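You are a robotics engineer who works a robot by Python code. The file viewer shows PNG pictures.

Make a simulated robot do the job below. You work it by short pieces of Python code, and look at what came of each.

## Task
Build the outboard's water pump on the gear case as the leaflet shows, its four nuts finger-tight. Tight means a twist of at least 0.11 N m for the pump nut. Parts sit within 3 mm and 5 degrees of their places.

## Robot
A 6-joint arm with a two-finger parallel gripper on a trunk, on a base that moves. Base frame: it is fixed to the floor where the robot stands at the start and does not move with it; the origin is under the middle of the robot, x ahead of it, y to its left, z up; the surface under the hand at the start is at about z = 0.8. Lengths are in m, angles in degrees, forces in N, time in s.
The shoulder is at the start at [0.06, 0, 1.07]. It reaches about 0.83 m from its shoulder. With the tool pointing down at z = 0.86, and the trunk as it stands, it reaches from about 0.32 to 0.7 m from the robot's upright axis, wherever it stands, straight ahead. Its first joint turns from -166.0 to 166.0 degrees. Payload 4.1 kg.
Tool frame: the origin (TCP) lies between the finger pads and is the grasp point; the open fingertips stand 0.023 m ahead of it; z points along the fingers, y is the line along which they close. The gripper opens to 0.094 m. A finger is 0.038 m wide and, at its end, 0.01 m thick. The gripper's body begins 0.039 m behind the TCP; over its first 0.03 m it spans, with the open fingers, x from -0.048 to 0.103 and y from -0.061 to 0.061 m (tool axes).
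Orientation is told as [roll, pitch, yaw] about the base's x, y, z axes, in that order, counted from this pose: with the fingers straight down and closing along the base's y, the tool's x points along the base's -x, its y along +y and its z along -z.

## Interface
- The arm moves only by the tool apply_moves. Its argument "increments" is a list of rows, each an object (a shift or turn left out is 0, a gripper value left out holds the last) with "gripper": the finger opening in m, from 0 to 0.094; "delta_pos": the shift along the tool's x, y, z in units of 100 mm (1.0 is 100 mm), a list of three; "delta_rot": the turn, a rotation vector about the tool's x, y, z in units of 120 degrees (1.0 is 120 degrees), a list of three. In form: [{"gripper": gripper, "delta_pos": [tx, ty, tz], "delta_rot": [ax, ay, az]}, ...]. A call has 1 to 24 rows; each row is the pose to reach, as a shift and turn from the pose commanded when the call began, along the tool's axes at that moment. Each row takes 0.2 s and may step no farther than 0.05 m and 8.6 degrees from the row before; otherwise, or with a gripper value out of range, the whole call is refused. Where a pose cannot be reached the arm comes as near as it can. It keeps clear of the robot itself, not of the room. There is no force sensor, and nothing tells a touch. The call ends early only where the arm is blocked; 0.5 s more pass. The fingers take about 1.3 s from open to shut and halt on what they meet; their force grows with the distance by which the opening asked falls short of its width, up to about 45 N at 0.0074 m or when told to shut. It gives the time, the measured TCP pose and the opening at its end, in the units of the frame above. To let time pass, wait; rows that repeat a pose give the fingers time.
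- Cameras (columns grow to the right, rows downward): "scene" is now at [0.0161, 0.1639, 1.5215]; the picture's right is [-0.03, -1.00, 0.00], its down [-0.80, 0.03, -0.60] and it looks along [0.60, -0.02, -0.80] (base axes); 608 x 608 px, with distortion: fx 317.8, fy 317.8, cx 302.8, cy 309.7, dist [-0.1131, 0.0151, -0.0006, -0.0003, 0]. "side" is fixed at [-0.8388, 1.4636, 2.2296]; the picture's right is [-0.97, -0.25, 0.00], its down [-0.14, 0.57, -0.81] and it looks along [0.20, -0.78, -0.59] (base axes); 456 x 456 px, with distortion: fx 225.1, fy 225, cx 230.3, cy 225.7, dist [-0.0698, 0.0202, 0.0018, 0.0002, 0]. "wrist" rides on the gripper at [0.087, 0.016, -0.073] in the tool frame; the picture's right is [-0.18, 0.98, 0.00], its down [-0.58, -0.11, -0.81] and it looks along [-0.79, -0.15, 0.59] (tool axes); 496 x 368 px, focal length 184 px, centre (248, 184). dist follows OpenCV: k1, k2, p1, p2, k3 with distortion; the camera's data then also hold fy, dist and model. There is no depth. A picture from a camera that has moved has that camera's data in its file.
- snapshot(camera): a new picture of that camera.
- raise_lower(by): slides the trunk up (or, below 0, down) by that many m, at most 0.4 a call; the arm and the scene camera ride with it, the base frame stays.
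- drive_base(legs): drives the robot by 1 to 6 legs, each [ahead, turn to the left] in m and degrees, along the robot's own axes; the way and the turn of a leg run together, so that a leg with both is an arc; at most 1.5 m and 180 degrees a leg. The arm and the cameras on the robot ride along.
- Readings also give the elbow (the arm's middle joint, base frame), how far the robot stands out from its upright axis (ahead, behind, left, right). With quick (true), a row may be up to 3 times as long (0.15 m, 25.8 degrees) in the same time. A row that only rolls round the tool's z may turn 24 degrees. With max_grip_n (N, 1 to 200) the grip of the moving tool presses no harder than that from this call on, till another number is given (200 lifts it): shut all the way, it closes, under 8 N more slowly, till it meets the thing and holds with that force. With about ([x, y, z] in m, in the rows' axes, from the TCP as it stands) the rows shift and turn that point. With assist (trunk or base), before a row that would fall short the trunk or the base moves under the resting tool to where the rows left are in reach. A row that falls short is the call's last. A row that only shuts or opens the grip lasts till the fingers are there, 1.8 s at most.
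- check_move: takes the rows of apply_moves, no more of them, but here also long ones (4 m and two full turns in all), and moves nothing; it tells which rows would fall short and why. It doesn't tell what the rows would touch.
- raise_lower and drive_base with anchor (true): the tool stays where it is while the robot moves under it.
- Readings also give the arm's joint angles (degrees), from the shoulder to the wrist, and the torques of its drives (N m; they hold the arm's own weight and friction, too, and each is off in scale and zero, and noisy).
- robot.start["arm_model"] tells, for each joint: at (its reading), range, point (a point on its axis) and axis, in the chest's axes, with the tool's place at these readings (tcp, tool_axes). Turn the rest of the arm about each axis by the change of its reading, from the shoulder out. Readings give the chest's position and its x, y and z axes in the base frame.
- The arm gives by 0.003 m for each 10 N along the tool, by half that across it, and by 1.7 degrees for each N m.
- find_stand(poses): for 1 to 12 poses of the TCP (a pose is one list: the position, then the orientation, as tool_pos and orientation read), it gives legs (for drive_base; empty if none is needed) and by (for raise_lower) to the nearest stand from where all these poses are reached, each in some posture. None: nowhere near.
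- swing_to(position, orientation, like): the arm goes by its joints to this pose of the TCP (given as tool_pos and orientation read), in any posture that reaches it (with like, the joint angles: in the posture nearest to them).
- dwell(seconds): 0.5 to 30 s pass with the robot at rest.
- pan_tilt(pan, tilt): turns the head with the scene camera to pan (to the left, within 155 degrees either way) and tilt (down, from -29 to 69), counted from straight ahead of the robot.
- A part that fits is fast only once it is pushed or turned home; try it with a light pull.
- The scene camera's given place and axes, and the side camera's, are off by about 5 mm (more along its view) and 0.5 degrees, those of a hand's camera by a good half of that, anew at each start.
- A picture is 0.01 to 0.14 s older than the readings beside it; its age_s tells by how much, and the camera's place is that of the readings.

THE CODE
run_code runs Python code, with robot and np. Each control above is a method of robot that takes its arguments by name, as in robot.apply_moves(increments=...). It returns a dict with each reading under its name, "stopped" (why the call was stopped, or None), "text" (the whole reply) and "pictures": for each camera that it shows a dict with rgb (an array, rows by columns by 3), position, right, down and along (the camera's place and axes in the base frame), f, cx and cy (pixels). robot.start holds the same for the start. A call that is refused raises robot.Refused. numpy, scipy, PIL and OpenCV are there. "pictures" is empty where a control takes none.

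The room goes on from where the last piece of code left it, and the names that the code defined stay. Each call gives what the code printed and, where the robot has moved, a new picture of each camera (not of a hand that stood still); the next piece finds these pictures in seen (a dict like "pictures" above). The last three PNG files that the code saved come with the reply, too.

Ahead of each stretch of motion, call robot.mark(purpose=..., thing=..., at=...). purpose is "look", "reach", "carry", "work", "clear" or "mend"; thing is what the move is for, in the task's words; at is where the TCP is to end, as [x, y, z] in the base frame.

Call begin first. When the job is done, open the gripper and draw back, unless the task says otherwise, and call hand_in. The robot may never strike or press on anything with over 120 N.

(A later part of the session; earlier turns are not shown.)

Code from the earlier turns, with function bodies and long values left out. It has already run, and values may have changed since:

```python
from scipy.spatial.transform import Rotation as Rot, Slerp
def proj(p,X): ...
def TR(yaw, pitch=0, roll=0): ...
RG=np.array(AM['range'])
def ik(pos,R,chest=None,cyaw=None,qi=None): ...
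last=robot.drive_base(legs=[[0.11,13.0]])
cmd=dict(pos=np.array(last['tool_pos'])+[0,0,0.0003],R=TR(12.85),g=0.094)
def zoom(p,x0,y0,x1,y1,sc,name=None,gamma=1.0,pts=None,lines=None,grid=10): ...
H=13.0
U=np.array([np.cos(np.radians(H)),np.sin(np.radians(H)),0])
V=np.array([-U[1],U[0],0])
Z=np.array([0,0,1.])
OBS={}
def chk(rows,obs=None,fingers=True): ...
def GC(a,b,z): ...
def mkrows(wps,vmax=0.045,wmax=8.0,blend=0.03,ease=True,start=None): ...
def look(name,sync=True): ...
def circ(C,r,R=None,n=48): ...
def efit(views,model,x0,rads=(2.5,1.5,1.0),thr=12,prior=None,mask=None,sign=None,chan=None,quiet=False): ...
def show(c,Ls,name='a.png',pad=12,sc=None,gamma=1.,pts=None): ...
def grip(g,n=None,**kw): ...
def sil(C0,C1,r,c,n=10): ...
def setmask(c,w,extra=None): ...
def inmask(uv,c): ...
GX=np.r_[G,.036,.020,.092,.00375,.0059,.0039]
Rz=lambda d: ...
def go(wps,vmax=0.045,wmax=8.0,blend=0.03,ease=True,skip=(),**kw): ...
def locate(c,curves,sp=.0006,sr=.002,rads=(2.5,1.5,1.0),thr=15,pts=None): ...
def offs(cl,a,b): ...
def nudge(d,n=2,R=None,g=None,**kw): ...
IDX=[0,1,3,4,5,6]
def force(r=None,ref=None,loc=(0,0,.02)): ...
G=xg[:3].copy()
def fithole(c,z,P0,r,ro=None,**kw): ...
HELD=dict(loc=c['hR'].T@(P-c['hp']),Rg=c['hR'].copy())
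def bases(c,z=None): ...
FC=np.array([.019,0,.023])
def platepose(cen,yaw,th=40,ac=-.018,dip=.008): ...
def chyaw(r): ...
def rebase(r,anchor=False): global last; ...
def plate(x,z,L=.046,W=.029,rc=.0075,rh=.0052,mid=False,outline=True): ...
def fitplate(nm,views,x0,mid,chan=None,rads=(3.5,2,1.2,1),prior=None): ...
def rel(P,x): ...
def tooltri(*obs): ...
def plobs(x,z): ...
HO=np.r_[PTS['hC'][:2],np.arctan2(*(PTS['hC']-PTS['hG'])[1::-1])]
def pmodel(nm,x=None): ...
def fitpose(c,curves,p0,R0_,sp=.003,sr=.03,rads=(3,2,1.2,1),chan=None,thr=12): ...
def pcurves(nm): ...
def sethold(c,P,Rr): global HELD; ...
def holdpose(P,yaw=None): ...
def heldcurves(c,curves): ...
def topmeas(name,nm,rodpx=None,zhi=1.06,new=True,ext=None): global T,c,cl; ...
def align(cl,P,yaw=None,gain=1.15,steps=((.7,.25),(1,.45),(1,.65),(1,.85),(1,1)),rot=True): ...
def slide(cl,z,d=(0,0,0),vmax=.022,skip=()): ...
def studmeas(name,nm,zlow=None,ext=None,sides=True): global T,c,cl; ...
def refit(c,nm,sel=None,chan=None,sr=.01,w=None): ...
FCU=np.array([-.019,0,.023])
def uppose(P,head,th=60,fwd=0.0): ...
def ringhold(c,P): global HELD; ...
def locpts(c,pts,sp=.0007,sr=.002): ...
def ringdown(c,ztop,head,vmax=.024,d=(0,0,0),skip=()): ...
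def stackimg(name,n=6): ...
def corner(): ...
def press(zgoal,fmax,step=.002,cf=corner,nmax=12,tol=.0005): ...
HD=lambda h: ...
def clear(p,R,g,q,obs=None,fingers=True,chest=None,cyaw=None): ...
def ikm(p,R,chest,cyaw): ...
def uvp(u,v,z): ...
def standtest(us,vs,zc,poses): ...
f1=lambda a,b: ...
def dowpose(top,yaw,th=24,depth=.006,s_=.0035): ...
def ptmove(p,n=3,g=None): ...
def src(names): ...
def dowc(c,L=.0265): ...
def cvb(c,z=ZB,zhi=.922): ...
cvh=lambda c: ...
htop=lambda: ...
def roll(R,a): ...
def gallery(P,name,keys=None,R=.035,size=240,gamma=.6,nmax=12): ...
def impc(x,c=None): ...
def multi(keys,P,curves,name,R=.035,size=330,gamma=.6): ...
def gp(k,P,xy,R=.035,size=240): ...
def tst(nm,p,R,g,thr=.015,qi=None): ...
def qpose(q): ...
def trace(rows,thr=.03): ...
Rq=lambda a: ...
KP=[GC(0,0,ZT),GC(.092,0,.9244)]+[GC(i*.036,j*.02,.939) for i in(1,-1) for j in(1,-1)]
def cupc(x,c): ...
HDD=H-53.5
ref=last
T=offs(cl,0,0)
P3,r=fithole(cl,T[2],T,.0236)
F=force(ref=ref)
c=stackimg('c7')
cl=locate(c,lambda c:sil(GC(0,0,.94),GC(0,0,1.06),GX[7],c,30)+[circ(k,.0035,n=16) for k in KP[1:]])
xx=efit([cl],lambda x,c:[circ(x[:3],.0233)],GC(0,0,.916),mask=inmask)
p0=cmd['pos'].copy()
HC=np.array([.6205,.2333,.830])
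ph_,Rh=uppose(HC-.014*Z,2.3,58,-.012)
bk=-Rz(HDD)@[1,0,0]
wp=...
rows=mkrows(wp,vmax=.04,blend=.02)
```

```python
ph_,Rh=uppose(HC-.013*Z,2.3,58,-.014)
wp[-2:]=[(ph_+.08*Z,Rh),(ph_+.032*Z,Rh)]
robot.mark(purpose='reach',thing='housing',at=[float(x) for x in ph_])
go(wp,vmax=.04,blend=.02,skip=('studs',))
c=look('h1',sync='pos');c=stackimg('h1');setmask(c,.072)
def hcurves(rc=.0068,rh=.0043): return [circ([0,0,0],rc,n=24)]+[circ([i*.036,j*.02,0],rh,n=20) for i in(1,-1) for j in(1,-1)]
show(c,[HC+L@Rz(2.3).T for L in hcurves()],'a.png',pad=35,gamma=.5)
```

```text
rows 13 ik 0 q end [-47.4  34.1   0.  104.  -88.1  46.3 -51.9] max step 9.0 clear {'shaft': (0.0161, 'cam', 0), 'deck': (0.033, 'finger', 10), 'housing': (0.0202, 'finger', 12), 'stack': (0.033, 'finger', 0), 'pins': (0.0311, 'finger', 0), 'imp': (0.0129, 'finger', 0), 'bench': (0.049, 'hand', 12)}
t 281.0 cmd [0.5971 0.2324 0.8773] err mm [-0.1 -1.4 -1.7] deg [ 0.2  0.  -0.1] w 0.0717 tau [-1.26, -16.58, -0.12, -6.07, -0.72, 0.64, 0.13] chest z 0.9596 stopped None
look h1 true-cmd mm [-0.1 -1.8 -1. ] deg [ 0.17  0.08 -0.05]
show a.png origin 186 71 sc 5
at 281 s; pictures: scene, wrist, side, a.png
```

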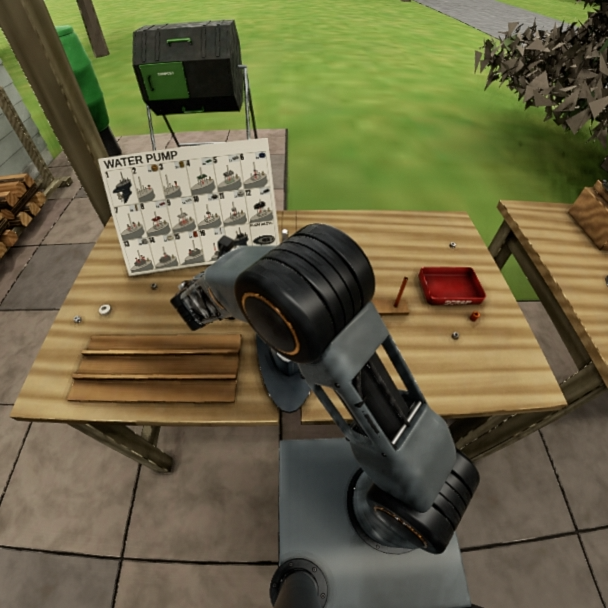

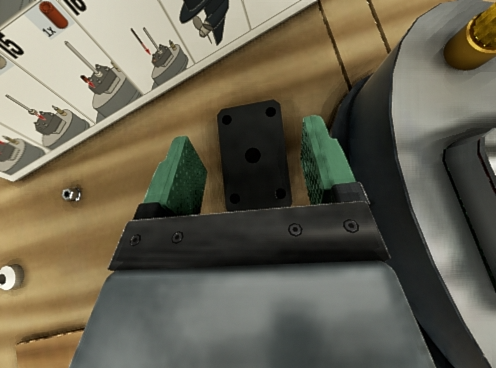

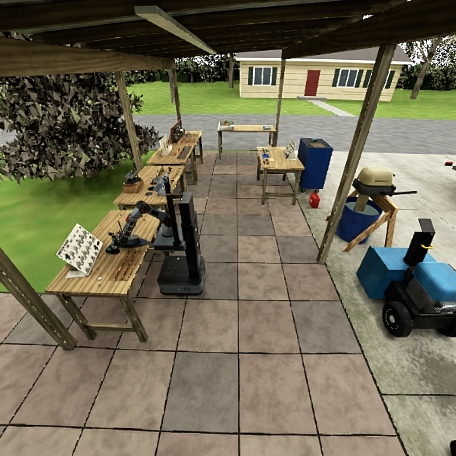

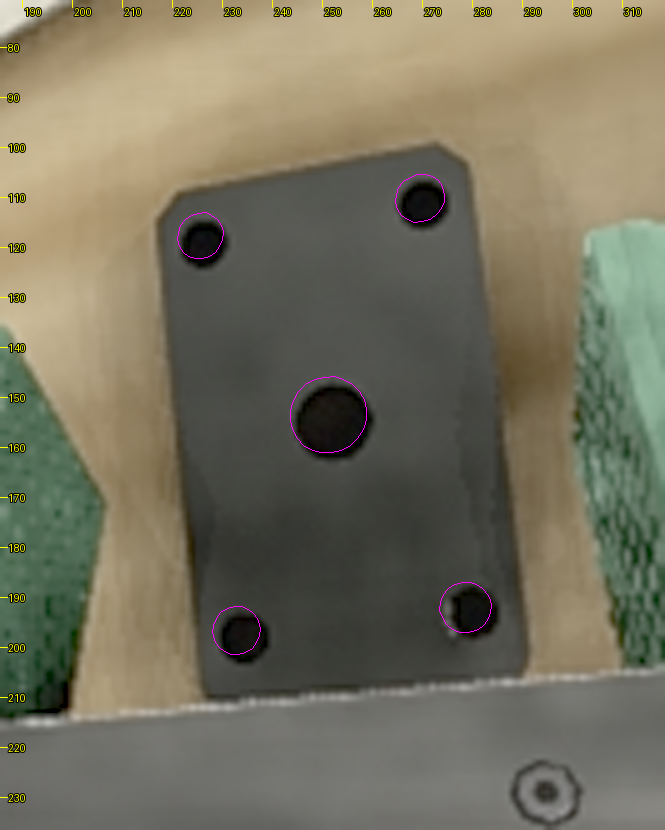

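```python
def fith(c,P,Rp,sr=.004,thr=4):
    return fitpose(c,hcurves(.0066,.0043),P,Rp,sr=sr,thr=thr,rads=(2.5,1.5,1,1))
def fit2d(c,P,yaw,thr=4,Rt=np.eye(3),rads=(2.5,1.5,1,1)):
    x=efit([c],lambda x,c:[np.array(x[:3])+L@(Rt@Rz(np.degrees(x[3]))).T for L in hcurves(x[4],x[5])],[*P,np.radians(yaw),.0066,.0043],rads=rads,thr=thr,mask=inmask,prior=[.003,.003,.001,.03,.0003,.0003]);return x[:3],np.degrees(x[3])
P,yw=fit2d(c,HC,2.3);print(P,yw)
ph_,Rh=uppose(np.r_[P[:2],.830-.013],yw,58,-.014)
ref=last
go([(ph_+.012*Z,Rh),(ph_,Rh)],vmax=.012);F=force(ref=ref);print(corner())
if abs(F[2])<3:
    grip(0,42);F=force(ref=ref)
c=look('h2',sync='pos');c=stackimg('h2');setmask(c,last['gripper_width'])
P2,yw2=fit2d(c,P,yw);print(P2,yw2)
sethold(c,P2,Rz(yw2));print('corner',Rz(-yw2)@(c['hp']+c['hR']@FCU-P2))
show(c,heldcurves(c,hcurves()),'a.png',pad=35,gamma=.5)
```

```text
fit [0.61931, 0.23251, 0.82958, 0.05024, 0.00693, 0.00455] n 107 med px 0.08 sd mm [0.06 0.05 0.2  1.27 0.07 0.04]
[0.6193 0.2325 0.8296] 2.8787349486016667
rows 7 ik 0 q end [-47.4  37.9   0.  104.5 -92.7  46.  -45.9] max step 1.9 clear {'deck': (0.0313, 'finger', 0), 'housing': (0.006, 'finger', 4), 'bench': (0.017, 'hand', 6)}
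t 282.5 cmd [0.5959 0.2313 0.8453] err mm [-0.7  3.   0.6] deg [ 0.   0.1 -0.2] w 0.0717 tau [-1.28, -17.79, -0.1, -6.23, -0.5, 0.78, 0.05] chest z 0.9596 stopped None
force U,V,Z [ 0.9  0.5 -0.8] tau res [-0.02 -0.64 -0.44  0.19  0.09 -0.08]
[0.6046 0.2348 0.8176]
t 284.1 cmd [0.5959 0.2313 0.8453] err mm [-0.8  2.9  0.4] deg [ 0.   0.1 -0.2] w 0.0575 tau [-1.44, -17.45, 0.0, -6.14, -0.41, 0.73, -0.03] chest z 0.9596 stopped None
force U,V,Z [ 1.4  0.5 -0.5] tau res [-0.18 -0.3  -0.35  0.28  0.04 -0.16]
look h2 true-cmd mm [-0.7  2.1  0.3] deg [ 0.05  0.12 -0.23]
fit [0.61938, 0.23457, 0.82987, 0.04419, 0.00695, 0.00454] n 80 med px 0.1 sd mm [0.11 0.05 0.21 1.46 0.06 0.04]
[0.6194 0.2346 0.8299] 2.531696981504747
held [-0.0004 -0.      0.0289] [179.76 -57.89   0.21]
corner [-0.0149 -0.     -0.0126]
show a.png origin 176 49 sc 4
at 284 s; pictures: scene, wrist, side, a.png
```

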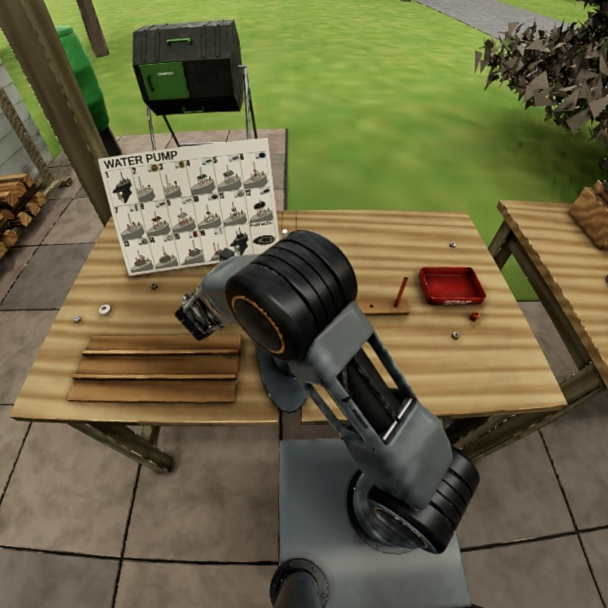

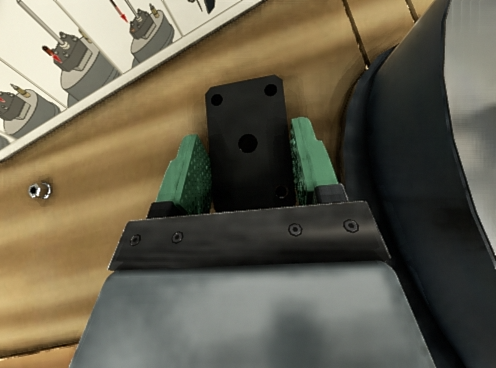

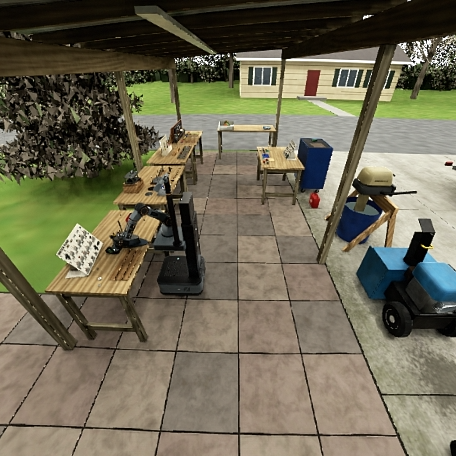

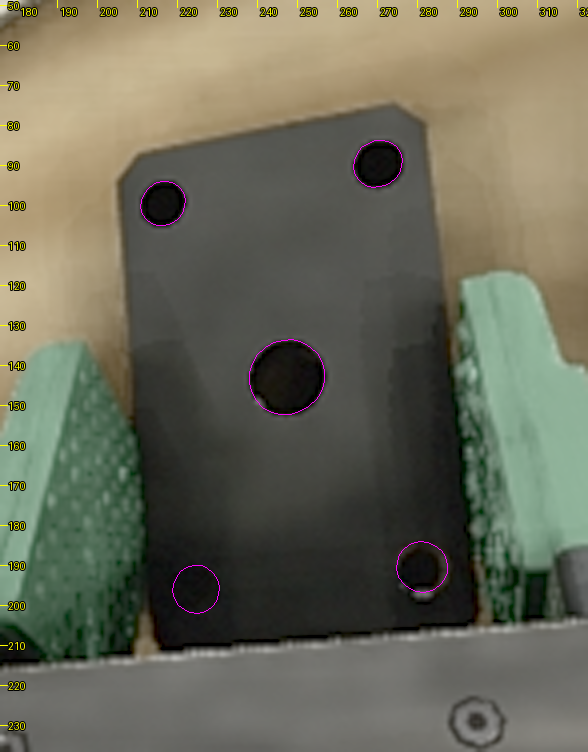

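```python
del OBS['housing'];p0=cmd['pos'].copy()
robot.mark(purpose='carry',thing='housing',at=[float(x) for x in holdpose(GC(0,0,.9257))[0]])
wp=[(p0+.06*Z,None),holdpose(GC(.05,.12,1.02),6),holdpose(GC(.02,.085,1.112),10),holdpose(GC(.003,.025,1.116)),holdpose(GC(0,0,1.11)),holdpose(GC(0,0,1.084))]
go(wp,vmax=.04,blend=.02)
c=look('h3',sync=False);c=stackimg('h3');setmask(c,last['gripper_width'])
T=offs(c,0,0);P3,R3=fith(c,T,c['hR']@HELD['Rrel'],sr=.02);print('in-hand shift',P3-T,Rot.from_matrix(R3@(c['hR']@HELD['Rrel']).T).as_rotvec(degrees=True))
zoom(c,190,60,310,215,6,'a.png',gamma=.5,pts=proj(c,KP),lines=[(proj(c,circ(GC(0,0,1.0615),.006)),1)]+[(proj(c,L),0) for L in heldcurves(c,hcurves())])
```

```text
rows 15 ik 0 q end [ -38.7  -15.7    0.   124.8  -61.8   37.5 -100.4] max step 6.8 clear {'shaft': (0.0276, 'finger', 14), 'deck': (0.0405, 'rail', 0), 'bench': (0.0285, 'hand', 0)}
t 287.4 cmd [0.5426 0.082  1.0997] err mm [ 0.4 -0.1  1.8] deg [ 0.1  0.1 -0.2] w 0.0575 tau [-1.49, -6.59, 0.11, -9.2, -0.91, -0.13, 0.14] chest z 0.9596 stopped None
look h3 true-cmd mm [ 0.7 -0.3  2.2] deg [ 0.09  0.16 -0.17]
held point z 1.0861  off mm U 0.57 V -0.52
fit [-9e-05, 0.00035, -0.00211, -0.00065, -0.06712, -0.01155] n 80 med px 0.18 sd mm [0.08 0.07 0.28 5.57 8.22 1.91]
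in-hand shift [-0.0001  0.0004 -0.0021] [-0.0371 -3.8455 -0.6619]
at 287 s; pictures: scene, wrist, side, a.png
```

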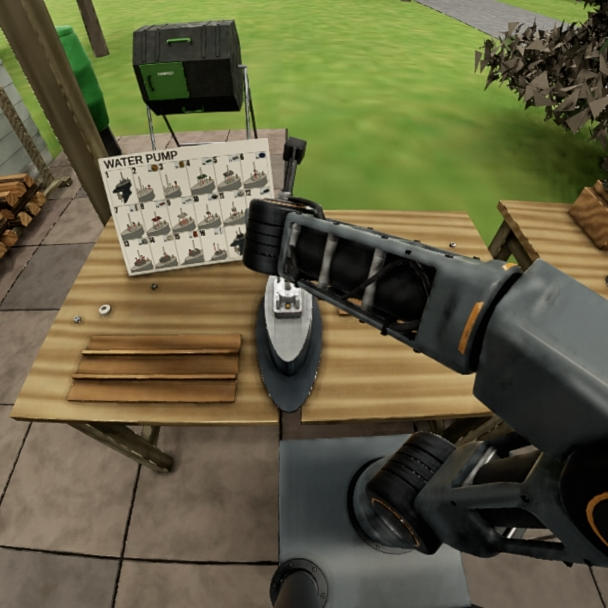

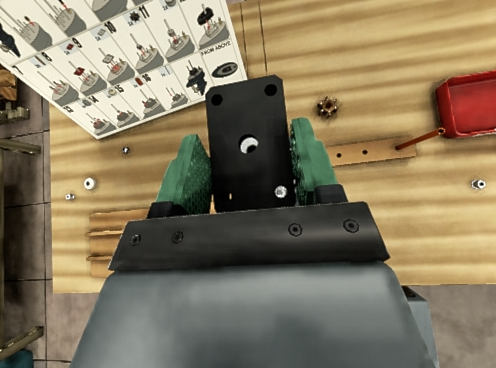

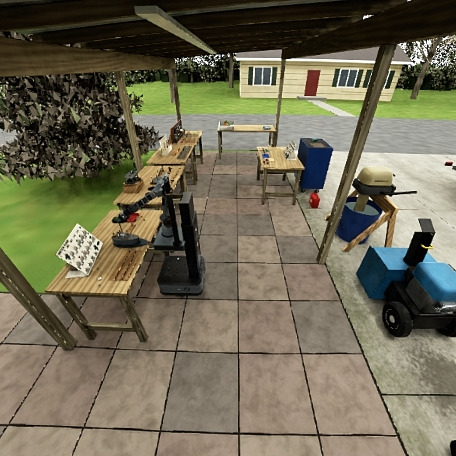

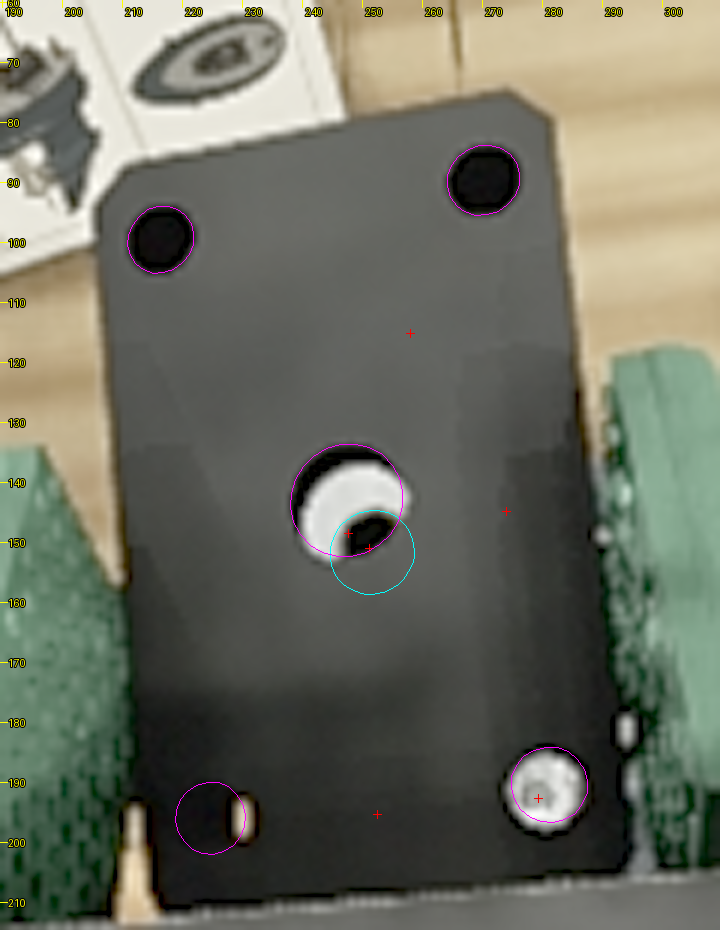

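```python
cl=locpts(c,[(GC(0,0,1.0615),proj(c,GC(0,0,1.0615))+[.6,.1]),(KP[5],(279.1,192.2))]);T=offs(cl,0,0)
ref=last
align(cl,GC(0,0,1.056),gain=.8,steps=((.6,.1),(1,.25),(1,.42),(1,.6),(1,.8),(1,1)));F=force(ref=ref)
c=look('h4',sync=False);T=offs(c,0,0)
zoom(c,190,60,310,215,6,'a.png',gamma=.5,pts=proj(c,KP),lines=[(proj(c,circ(GC(0,0,1.0615),.006)),1)]+[(proj(c,L),0) for L in heldcurves(c,hcurves())])
```

```text
locpts d mm [-0.14  0.29  0.45] deg [-0.06  0.06  0.01] res px [-0.2 -0.2  0.3  0.3]
held point z 1.0865  off mm U 0.47 V -0.22
t 289.0 cmd [0.5427 0.082  1.0717] err mm [-0.4  0.6 -3.6] deg [ 0.2 -0.1 -0.4] w 0.0575 tau [-1.59, -7.54, -0.01, -8.99, -0.8, -0.12, 0.06] chest z 0.9596 stopped None
force U,V,Z [ 0.7 -0.4 -0.2] tau res [-0.1  -0.62 -0.01  0.1  -0.13 -0.08]
look h4 true-cmd mm [-0.6  0.3 -3.4] deg [ 0.2  -0.06 -0.35]
held point z 1.0527  off mm U -0.33 V 0.32
at 289 s; pictures: scene, wrist, side, a.png
```

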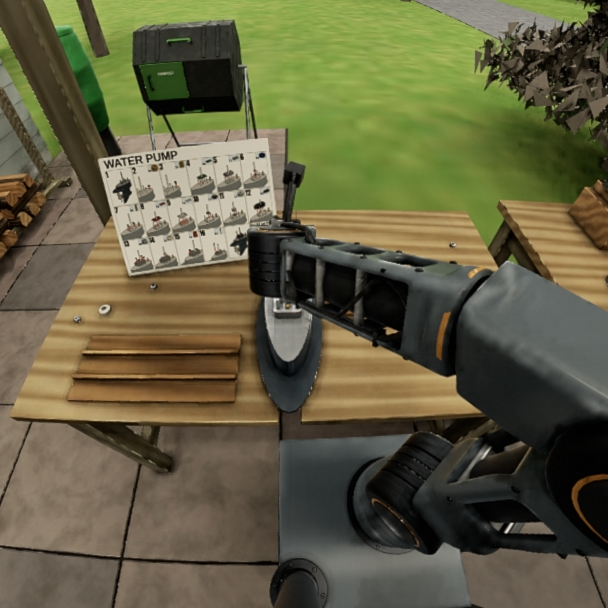

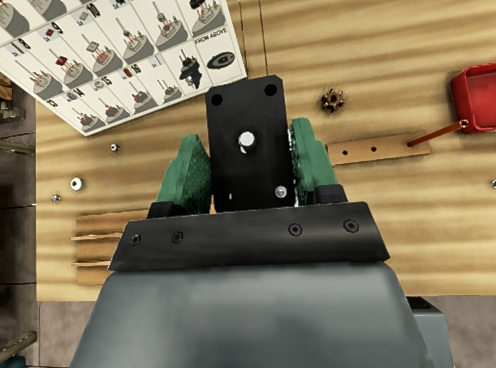

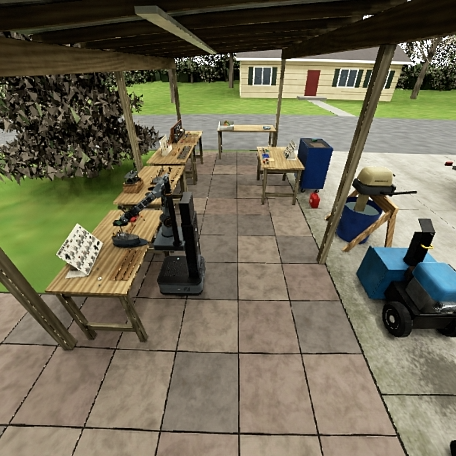

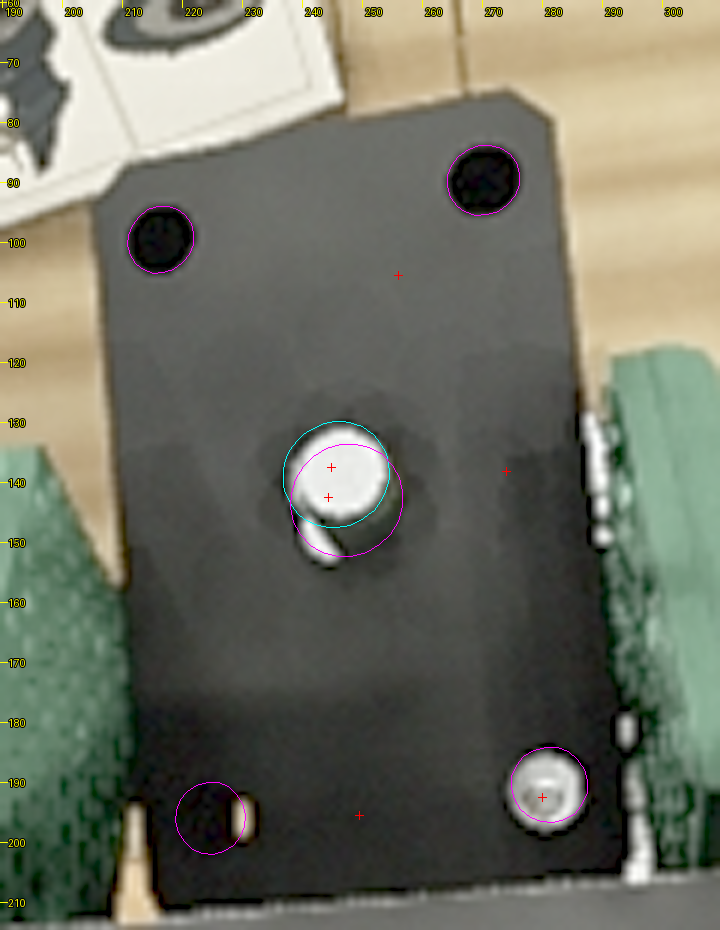

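```python
slide(c,.975,vmax=.022);F=force(ref=ref)
c=look('h5',sync=False);c=stackimg('h5');T=offs(c,0,0);setmask(c,.0575)
print('held rpy',(Rot.from_matrix(Rz(-H)@c['hR']@HELD['Rrel']).as_euler('xyz',degrees=True)).round(2))
zoom(c,190,20,310,215,5,'a.png',gamma=.5,pts=proj(c,KP),lines=[(proj(c,circ(GC(0,0,1.0615),.006)),1)]+[(proj(c,L),0) for L in heldcurves(c,hcurves())])
zoom(c,268,178,294,204,30,'b.png',gamma=.7,lines=[(proj(c,circ(KP[5],.003)),1)]+[(proj(c,L),0) for L in heldcurves(c,[circ([-.036,-.02,z],.0045) for z in(0,-.03)])])
```

```text
rows 8 ik 0 q end [-38.8  -6.7   0.  136.9 -92.2  32.5 -64. ] max step 7.0 clear {'shaft': (0.0228, 'finger', 1), 'studs': (0.0297, 'finger', 7), 'imp': (0.0471, 'finger', 7)}
t 290.7 cmd [0.5422 0.0823 0.9906] err mm [-0.7 -1.6  1.6] deg [ 0.3 -0.2 -0.3] w 0.0575 tau [-1.19, -8.81, 0.11, -7.89, -0.63, 0.59, 0.06] chest z 0.9596 stopped None
force U,V,Z [ 2.5  1.7 -1. ] tau res [ 0.3  -0.68  0.32  0.2   0.24 -0.08]
look h5 true-cmd mm [ 0.1 -1.6  2.4] deg [ 0.25 -0.1  -0.3 ]
held point z 0.9774  off mm U -0.52 V -1.26
held rpy [ 0.15 -0.36 -0.14]
at 291 s; pictures: scene, wrist, side, a.png, b.png
```

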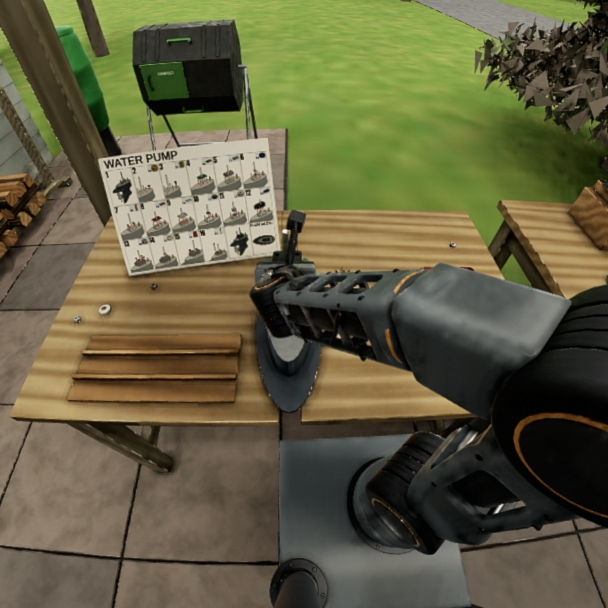

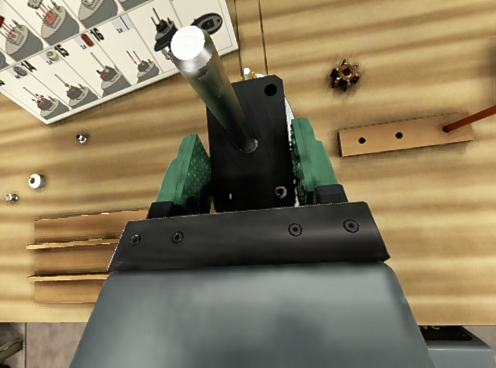

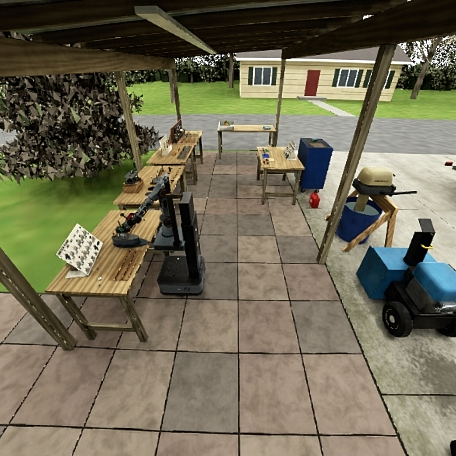

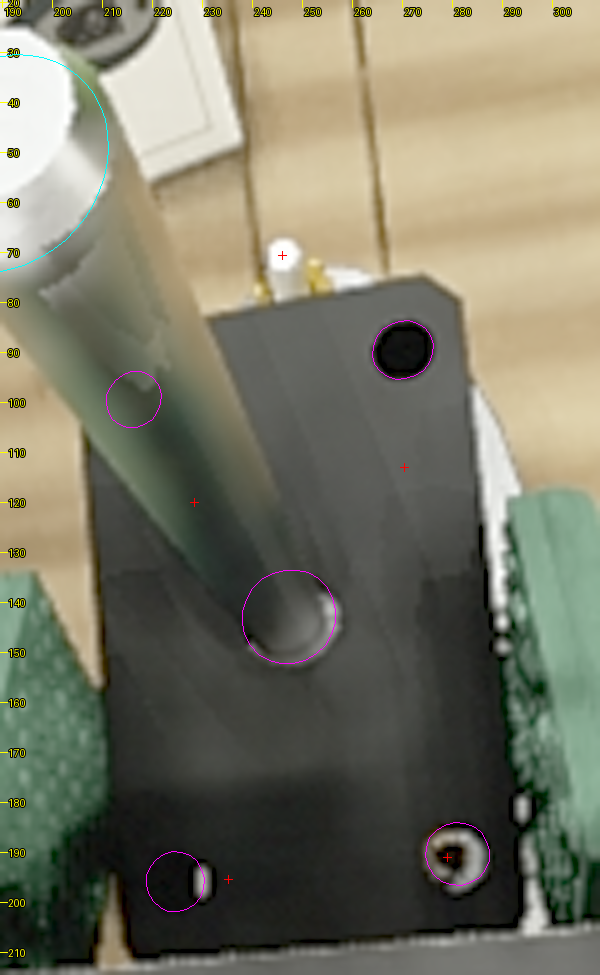

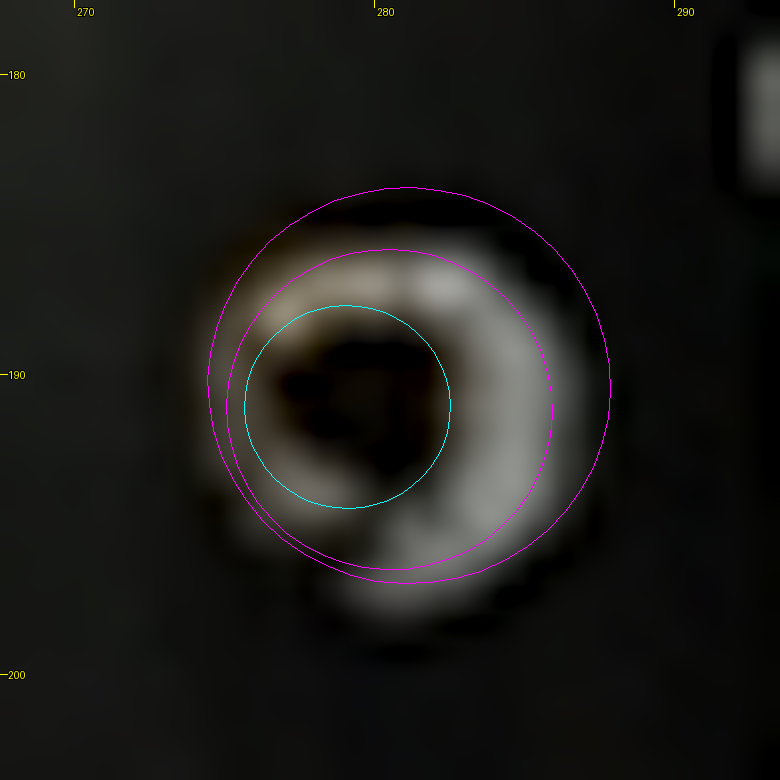

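```python
ref=last
align(c,GC(0,0,.958),gain=1.0,rot=False,steps=((.7,.1),(1,.25),(1,.42),(1,.6),(1,.8),(1,1)));F=force(ref=ref);print(htop())
if F[2]<5:
    go([(cmd['pos']-.02*Z,None)],vmax=.007,skip=('imp',));F=force(ref=ref);print(htop())
c=look('h6',sync=False);T=offs(c,0,0)
zoom(c,190,20,310,215,5,'a.png',gamma=.5,pts=proj(c,KP[1:]),lines=[(proj(c,L),0) for L in heldcurves(c,hcurves())])
```

```text
t 292.2 cmd [0.5425 0.082  0.9735] err mm [ 0.4  1.4 -2.4] deg [ 0.2 -0.1 -0.3] w 0.0575 tau [-1.34, -9.19, -0.19, -7.87, -0.57, 0.82, 0.08] chest z 0.9596 stopped None
force U,V,Z [ 0.7  0.3 -0.8] tau res [-0.15  0.26 -0.26  0.04  0.14  0.02]
[0.5666 0.0888 0.9555]
rows 7 ik 0 q end [ -38.7   -1.6    0.   139.5 -104.    33.6  -50. ] max step 2.5 clear {'shaft': (0.0197, 'cam', 5), 'studs': (0.0046, 'finger', 4), 'stack': (0.0296, 'finger', 6), 'pins': (0.0391, 'finger', 6)}
t 293.7 cmd [0.5425 0.082  0.9535] err mm [ 0.9  1.4 -0.9] deg [ 0.1 -0.1 -0.2] w 0.0575 tau [-1.96, -9.04, -0.08, -7.81, -0.64, 0.32, 0.12] chest z 0.9597 stopped None
force U,V,Z [-1.6 -2.5  1.7] tau res [-0.77  0.99 -0.48 -0.06 -0.44  0.06]
[0.5671 0.0888 0.937 ]
look h6 true-cmd mm [ 0.4  0.4 -1. ] deg [ 0.15 -0.07 -0.28]
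held point z 0.9370  off mm U 0.50 V 0.24
at 294 s; pictures: scene, wrist, side, a.png
```

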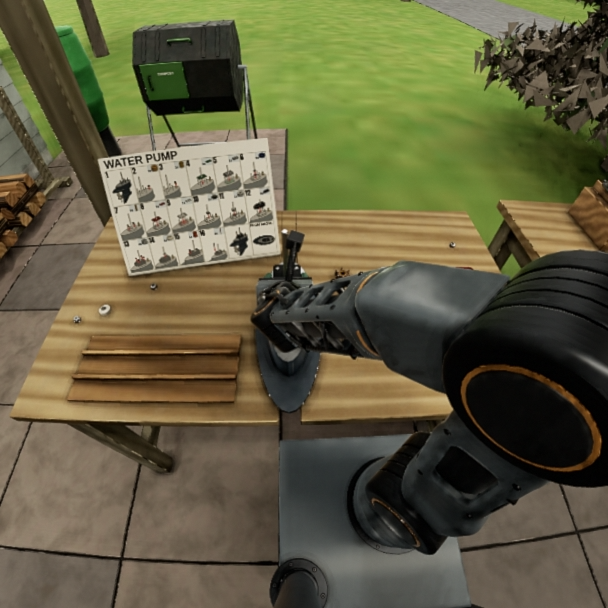

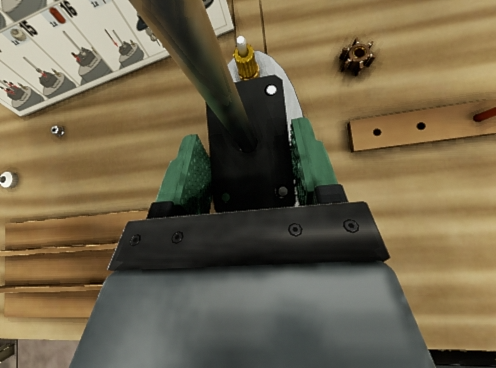

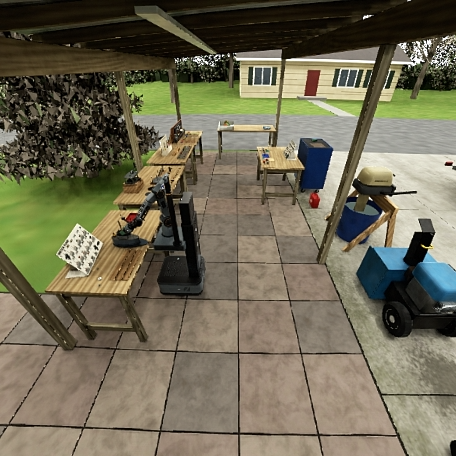

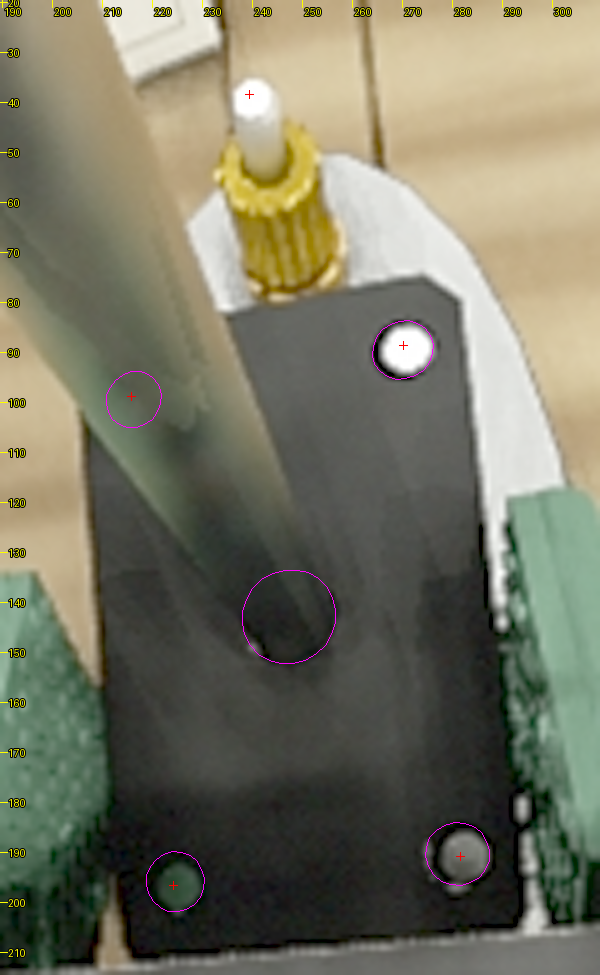

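```python
nudge(-.009*Z-.0004*U-.0006*V,n=4);F=force(ref=ref);print(htop())
for i in range(4):
    if F[2]>10: break
    nudge(-.003*Z,n=2);F=force(ref=ref);print(htop())
c=look('h7',sync=False);c=stackimg('h7');setmask(c,.0575)
cl=locate(c,lambda c:sil(GC(0,0,.95),GC(0,0,1.06),GX[7],c,30)+[circ(k,.003,n=16) for k in KP[1:]]+sil(GC(.092,0,.912),GC(.092,0,.923),GX[8],c,8),sp=.002);T=offs(cl,0,0)
zoom(cl,190,10,310,215,5,'a.png',gamma=.5,pts=proj(cl,KP[1:]),lines=[(proj(cl,L),0) for L in heldcurves(cl,hcurves())])
```

```text
t 295.0 cmd [0.5423 0.0813 0.9445] err mm [ 0.4 -0.2 -1.3] deg [ 0.3 -0.1 -0.3] w 0.0575 tau [-0.93, -8.7, 0.13, -7.23, -0.66, 1.06, 0.09] chest z 0.9596 stopped None
force U,V,Z [-2.2  0.4  0.7] tau res [ 0.26  1.53 -0.05 -0.09  0.27  0.03]
[0.5664 0.0865 0.9276]
t 295.6 cmd [0.5423 0.0813 0.9415] err mm [ 0.2  2.4 -1. ] deg [ 0.1 -0.1 -0.3] w 0.0575 tau [-1.78, -6.77, -0.19, -5.54, -0.18, 0.22, 0.09] chest z 0.9598 stopped None
force U,V,Z [ 0.  -0.6  5.3] tau res [-0.59  3.58  1.61  0.39 -0.58  0.03]
[0.5662 0.0891 0.9249]
t 296.3 cmd [0.5423 0.0813 0.9385] err mm [0.1 2.3 1.9] deg [ 0.3 -0.2 -0.4] w 0.0575 tau [-1.51, -3.42, -0.06, -3.03, 0.1, -0.33, 0.19] chest z 0.9598 stopped None
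force U,V,Z [-1.4 -0.3 11.9] tau res [-0.32  6.95  4.12  0.67 -1.13  0.13]
[0.5662 0.089  0.9249]
look h7 true-cmd mm [0.1 1.9 3.1] deg [ 0.27 -0.22 -0.35]
locate d mm [ 0.53 -0.28 -0.52] deg [-0.12 -0.04 -0.06] n 91 med px 0.19 sd [0.16 0.12 0.31]
held point z 0.9256  off mm U 0.57 V 0.77
at 296 s; pictures: scene, wrist, side, a.png
```

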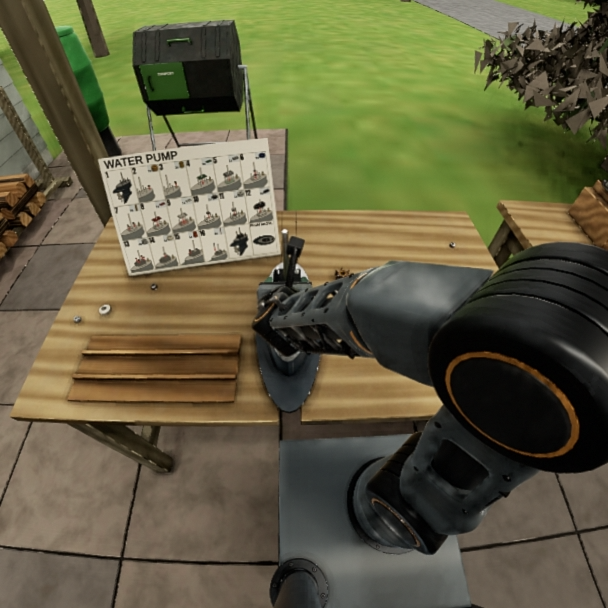

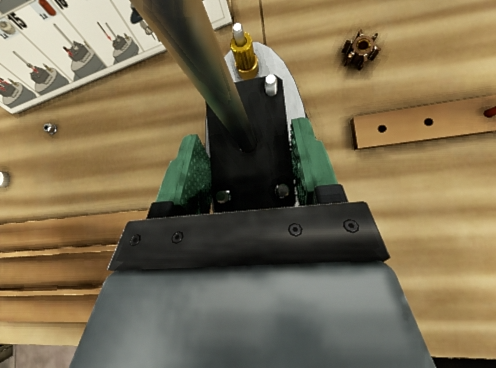

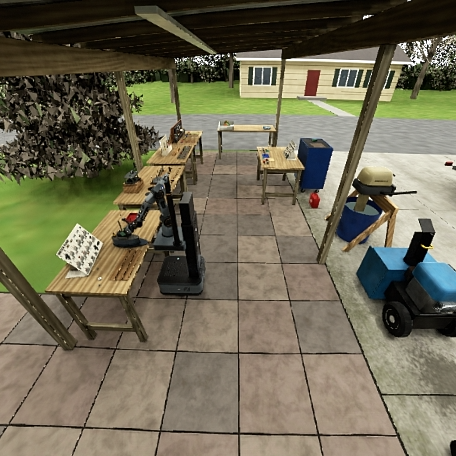

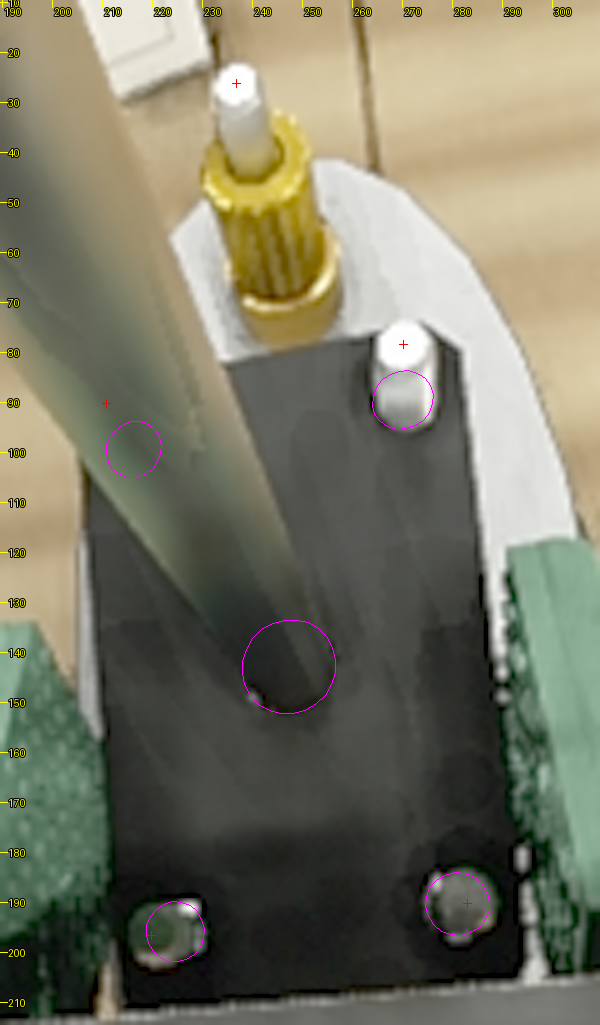

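```python
ZH=.9257
def hpoly(a): return .029 if a>-.045 else .029-(-.045-a)*.55
OBS['stack']=(np.array([GC(a,b*hpoly(a),ZH) for a in np.linspace(-.08,.047,33) for b in np.linspace(-1,1,15)]+[GC(a,b*hpoly(a),z) for a in np.linspace(-.08,.047,22) for b in(-1,1) for z in(.915,.905,.895)]),0)
for k in('pins','imp'): OBS.pop(k,None)
print(RG)
def nutpose(P,head,th=44,fwd=0.): R=TR(head,th);return np.array(P)+fwd*Rz(head)@[1,0,0]-R@FC,R
STUD={'NR':(-.036,-.02),'NL':(-.036,.02),'FR':(.036,-.02),'FL':(.036,.02)}
def obsfor(s):
    ob={k:OBS[k] for k in('shaft','rod','leaflet','tube','deck')}
    ob['others']=(np.vstack([circ(GC(a,b,z),r,n=8) for k,(a,b) in STUD.items() if k!=s for z,r in((.939,.004),(.9353,.0075))]),0);return ob
def scan(s,th,chest,cyaw,g=.022,zc=.929,step=6,marg=.0025,pose=nutpose):
    a,b=STUD[s];h0=np.degrees(np.arctan2(-b,-a));ob=obsfor(s);out=[];q=None
    for al in np.arange(-120,121,step):
        p,R=pose(GC(a,b,zc),H+h0+al,th)
        q2,e=ik(p,R,chest=chest,cyaw=cyaw,qi=q) if q is not None else (None,9)
        jump=e>.5
        if jump: q2,e=ikm(p,R,chest,cyaw)
        cl_=clear(p,R,g,q2,ob,chest=chest,cyaw=cyaw);m=min((v[0],k,v[1]) for k,v in cl_.items())
        ok=e<.5 and m[0]>marg and abs(q2[5])>14 and np.all((q2>RG[:,0]+2)[IDX]) and np.all((q2<RG[:,1]-2)[IDX])
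        out.append((al,ok,jump,q2,m,e));q=q2 if e<.5 else None
    runs=[];cur=None
    for al,ok,jump,q2,m,e in out:
        if ok and cur is not None and not jump: cur[1]=al
        elif ok: cur=[al,al];runs.append(cur)
        else: cur=None
    return [(int(a_),int(b_),int(b_-a_)) for a_,b_ in runs],out
import time;t0=time.time()
ch=np.array(last['chest position']);cy=chyaw(last)
for s in STUD:
    print(s,scan(s,44,ch,cy)[0])
print(time.time()-t0)
```

```text
[[-164.  164.]
 [ -84.  118.]
 [   0.    0.]
 [   2.  147.]
 [-164.  164.]
 [-115.  115.]
 [-172.  172.]]
NR [(-90, -48, 42), (-30, -18, 12), (12, 30, 18), (48, 90, 42)]
NL [(-90, -48, 42), (-30, 30, 60), (72, 90, 18)]
FR [(-90, -48, 42), (-30, 24, 54), (78, 90, 12)]
FL [(-90, -48, 42), (30, 30, 0), (48, 90, 42)]
8.156895637512207
at 296 s; pictures: none, as the robot has not moved
```

```python
for s in('NR','FR'):
    r,out=scan(s,44,ch,cy,step=12)
    for al,ok,jump,q2,m,e in out: print(s,al,ok,jump,q2,m,e)
```

```text
NR -120 False True [-37.8  22.4   0.   99.8 -32.4  89.5 139.2] (-0.0128, 'shaft', 'rail') 0.0
NR -108 False False [-39.7  18.9   0.  105.  -37.6  83.2 133.2] (-0.0071, 'shaft', 'rail') 0.0
NR -96 False False [-41.1  15.    0.  110.4 -42.6  76.4 127.5] (0.0002, 'shaft', 'rail') 0.0
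NR -84 True False [-42.   10.9   0.  116.  -47.5  69.  121.9] (0.0088, 'shaft', 'rail') 0.0
NR -72 True False [-42.1   6.7   0.  121.5 -52.4  61.  116.3] (0.0089, 'shaft', 'finger') 0.0
NR -60 True False [-41.3   2.4   0.  126.6 -57.1  52.3 110.3] (0.0071, 'shaft', 'finger') 0.0
NR -48 True False [-39.4  -1.6   0.  131.2 -61.3  42.8 103.5] (0.0041, 'shaft', 'finger') 0.0
NR -36 False False [-36.3  -5.2   0.  135.1 -64.3  32.4  95.1] (0.0013, 'shaft', 'finger') 0.0
NR -24 True False [-32.   -8.    0.  137.9 -63.9  21.   82.9] (0.0048, 'shaft', 'finger') 0.0
NR -12 False False [-26.7  -9.6   0.  139.4 -47.2   9.8  54.3] (0.0077, 'shaft', 'finger') 0.0
NR 0 False False [-21.1  -9.8   0.  139.5  38.1   8.2 -43.1] (0.01, 'others', 'finger') 0.0
NR 12 True False [-15.7  -8.4   0.  138.3  63.   19.  -79.9] (0.0077, 'shaft', 'finger') 0.0
NR 24 True False [-11.2  -5.8   0.  135.7  64.6  30.4 -93.4] (0.0048, 'shaft', 'finger') 0.0
NR 36 False False [  -7.8   -2.3    0.   132.    61.9   41.  -102.2] (0.0013, 'shaft', 'finger') 0.0
NR 48 True False [  -5.7    1.7    0.   127.5   57.9   50.7 -109.2] (0.0041, 'shaft', 'finger') 0.0
NR 60 True False [  -4.7    5.9    0.   122.4   53.2   59.5 -115.3] (0.0071, 'shaft', 'finger') 0.0
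NR 72 True False [  -4.7   10.2    0.   117.    48.4   67.6 -121. ] (0.0089, 'shaft', 'finger') 0.0
NR 84 True False [  -5.5   14.3    0.   111.4   43.5   75.1 -126.5] (0.0088, 'shaft', 'rail') 0.0
NR 96 False False [  -6.8   18.2    0.   105.9   38.5   82.1 -132.2] (0.0002, 'shaft', 'rail') 0.0
NR 108 False False [  -8.6   21.8    0.   100.7   33.4   88.4 -138.1] (-0.0071, 'shaft', 'rail') 0.0
NR 120 False False [ -10.8   25.     0.    95.9   28.1   94.1 -144.4] (-0.0128, 'shaft', 'rail') 0.0
FR -120 False True [-15.8   2.4   0.  126.7  52.2  12.7 -62.1] (-0.0128, 'shaft', 'rail') 0.0
FR -108 False False [-11.7   4.1   0.  124.7  62.2  23.5 -83.1] (-0.0071, 'shaft', 'rail') 0.0
FR -96 False False [ -8.3   6.7   0.  121.4  61.8  34.5 -93.6] (0.0002, 'shaft', 'rail') 0.0
FR -84 True False [  -5.9   10.1    0.   117.1   58.8   44.9 -101.2] (0.0088, 'shaft', 'rail') 0.0
FR -72 True False [  -4.4   14.     0.   111.8   54.9   54.7 -107.4] (0.0089, 'shaft', 'finger') 0.0
FR -60 True False [  -3.8   18.1    0.   106.    50.5   63.9 -113.2] (0.0071, 'shaft', 'finger') 0.0
FR -48 True False [  -3.9   22.4    0.    99.8   46.1   72.7 -118.7] (0.0041, 'shaft', 'finger') 0.0
FR -36 False False [  -4.7   26.6    0.    93.3   41.5   80.9 -124.2] (0.0013, 'shaft', 'finger') 0.0
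FR -24 True False [  -6.    30.7    0.    86.8   36.9   88.7 -130. ] (0.0048, 'shaft', 'finger') 0.0
FR -12 True False [  -7.6   34.6    0.    80.5   32.    95.9 -136.3] (0.0077, 'shaft', 'finger') 0.0
FR 0 True False [  -9.6   38.1    0.    74.7   26.9  102.5 -143.2] (0.0101, 'others', 'finger') 0.0
FR 12 True False [ -11.9   41.1    0.    69.5   21.2  108.1 -150.9] (0.0077, 'shaft', 'finger') 0.0
FR 24 True False [ -14.3   43.5    0.    65.4   14.9  112.5 -159.4] (0.0048, 'shaft', 'finger') 0.0
FR 36 False True [ -16.8   44.8    0.    63.3    8.1  115.  -168.9] (0.0013, 'shaft', 'finger') 1.6
FR 48 False True [ -20.6   44.7    0.    63.5    2.7  115.  -172. ] (0.0041, 'shaft', 'finger') 31.4
FR 60 False True [-21.9  44.8   0.   63.4  -6.4 115.  171.3] (0.0071, 'shaft', 'finger') 3.2
FR 72 False True [-24.5  44.    0.   64.6 -13.3 113.4 161.7] (0.0089, 'shaft', 'finger') 0.0
FR 84 True False [-26.9  41.8   0.   68.4 -19.7 109.3 152.9] (0.0088, 'shaft', 'rail') 0.0
FR 96 False False [-29.2  38.9   0.   73.3 -25.5 104.  144.9] (0.0002, 'shaft', 'rail') 0.0
FR 108 False False [-31.3  35.5   0.   79.  -30.8  97.6 137.9] (-0.0071, 'shaft', 'rail') 0.0
FR 120 False False [-33.   31.7   0.   85.2 -35.7  90.6 131.5] (-0.0128, 'shaft', 'rail') 0.0
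at 296 s; pictures: none, as the robot has not moved
```

```python
N4=np.array([.922,-.3245,.805]);N3=np.array([.590,-.300,.805]);N2=np.array([.5993,.4584,.805]);N1=np.array([.458,.605,.805])
gallery(N4,'a.png',R=.016,nmax=8,gamma=.8);gallery(N3,'b.png',R=.016,nmax=8,gamma=.8);gallery(N2,'c.png',R=.016,nmax=8,gamma=.8)
```

```text
at 296 s; pictures: a.png, b.png, c.png
```

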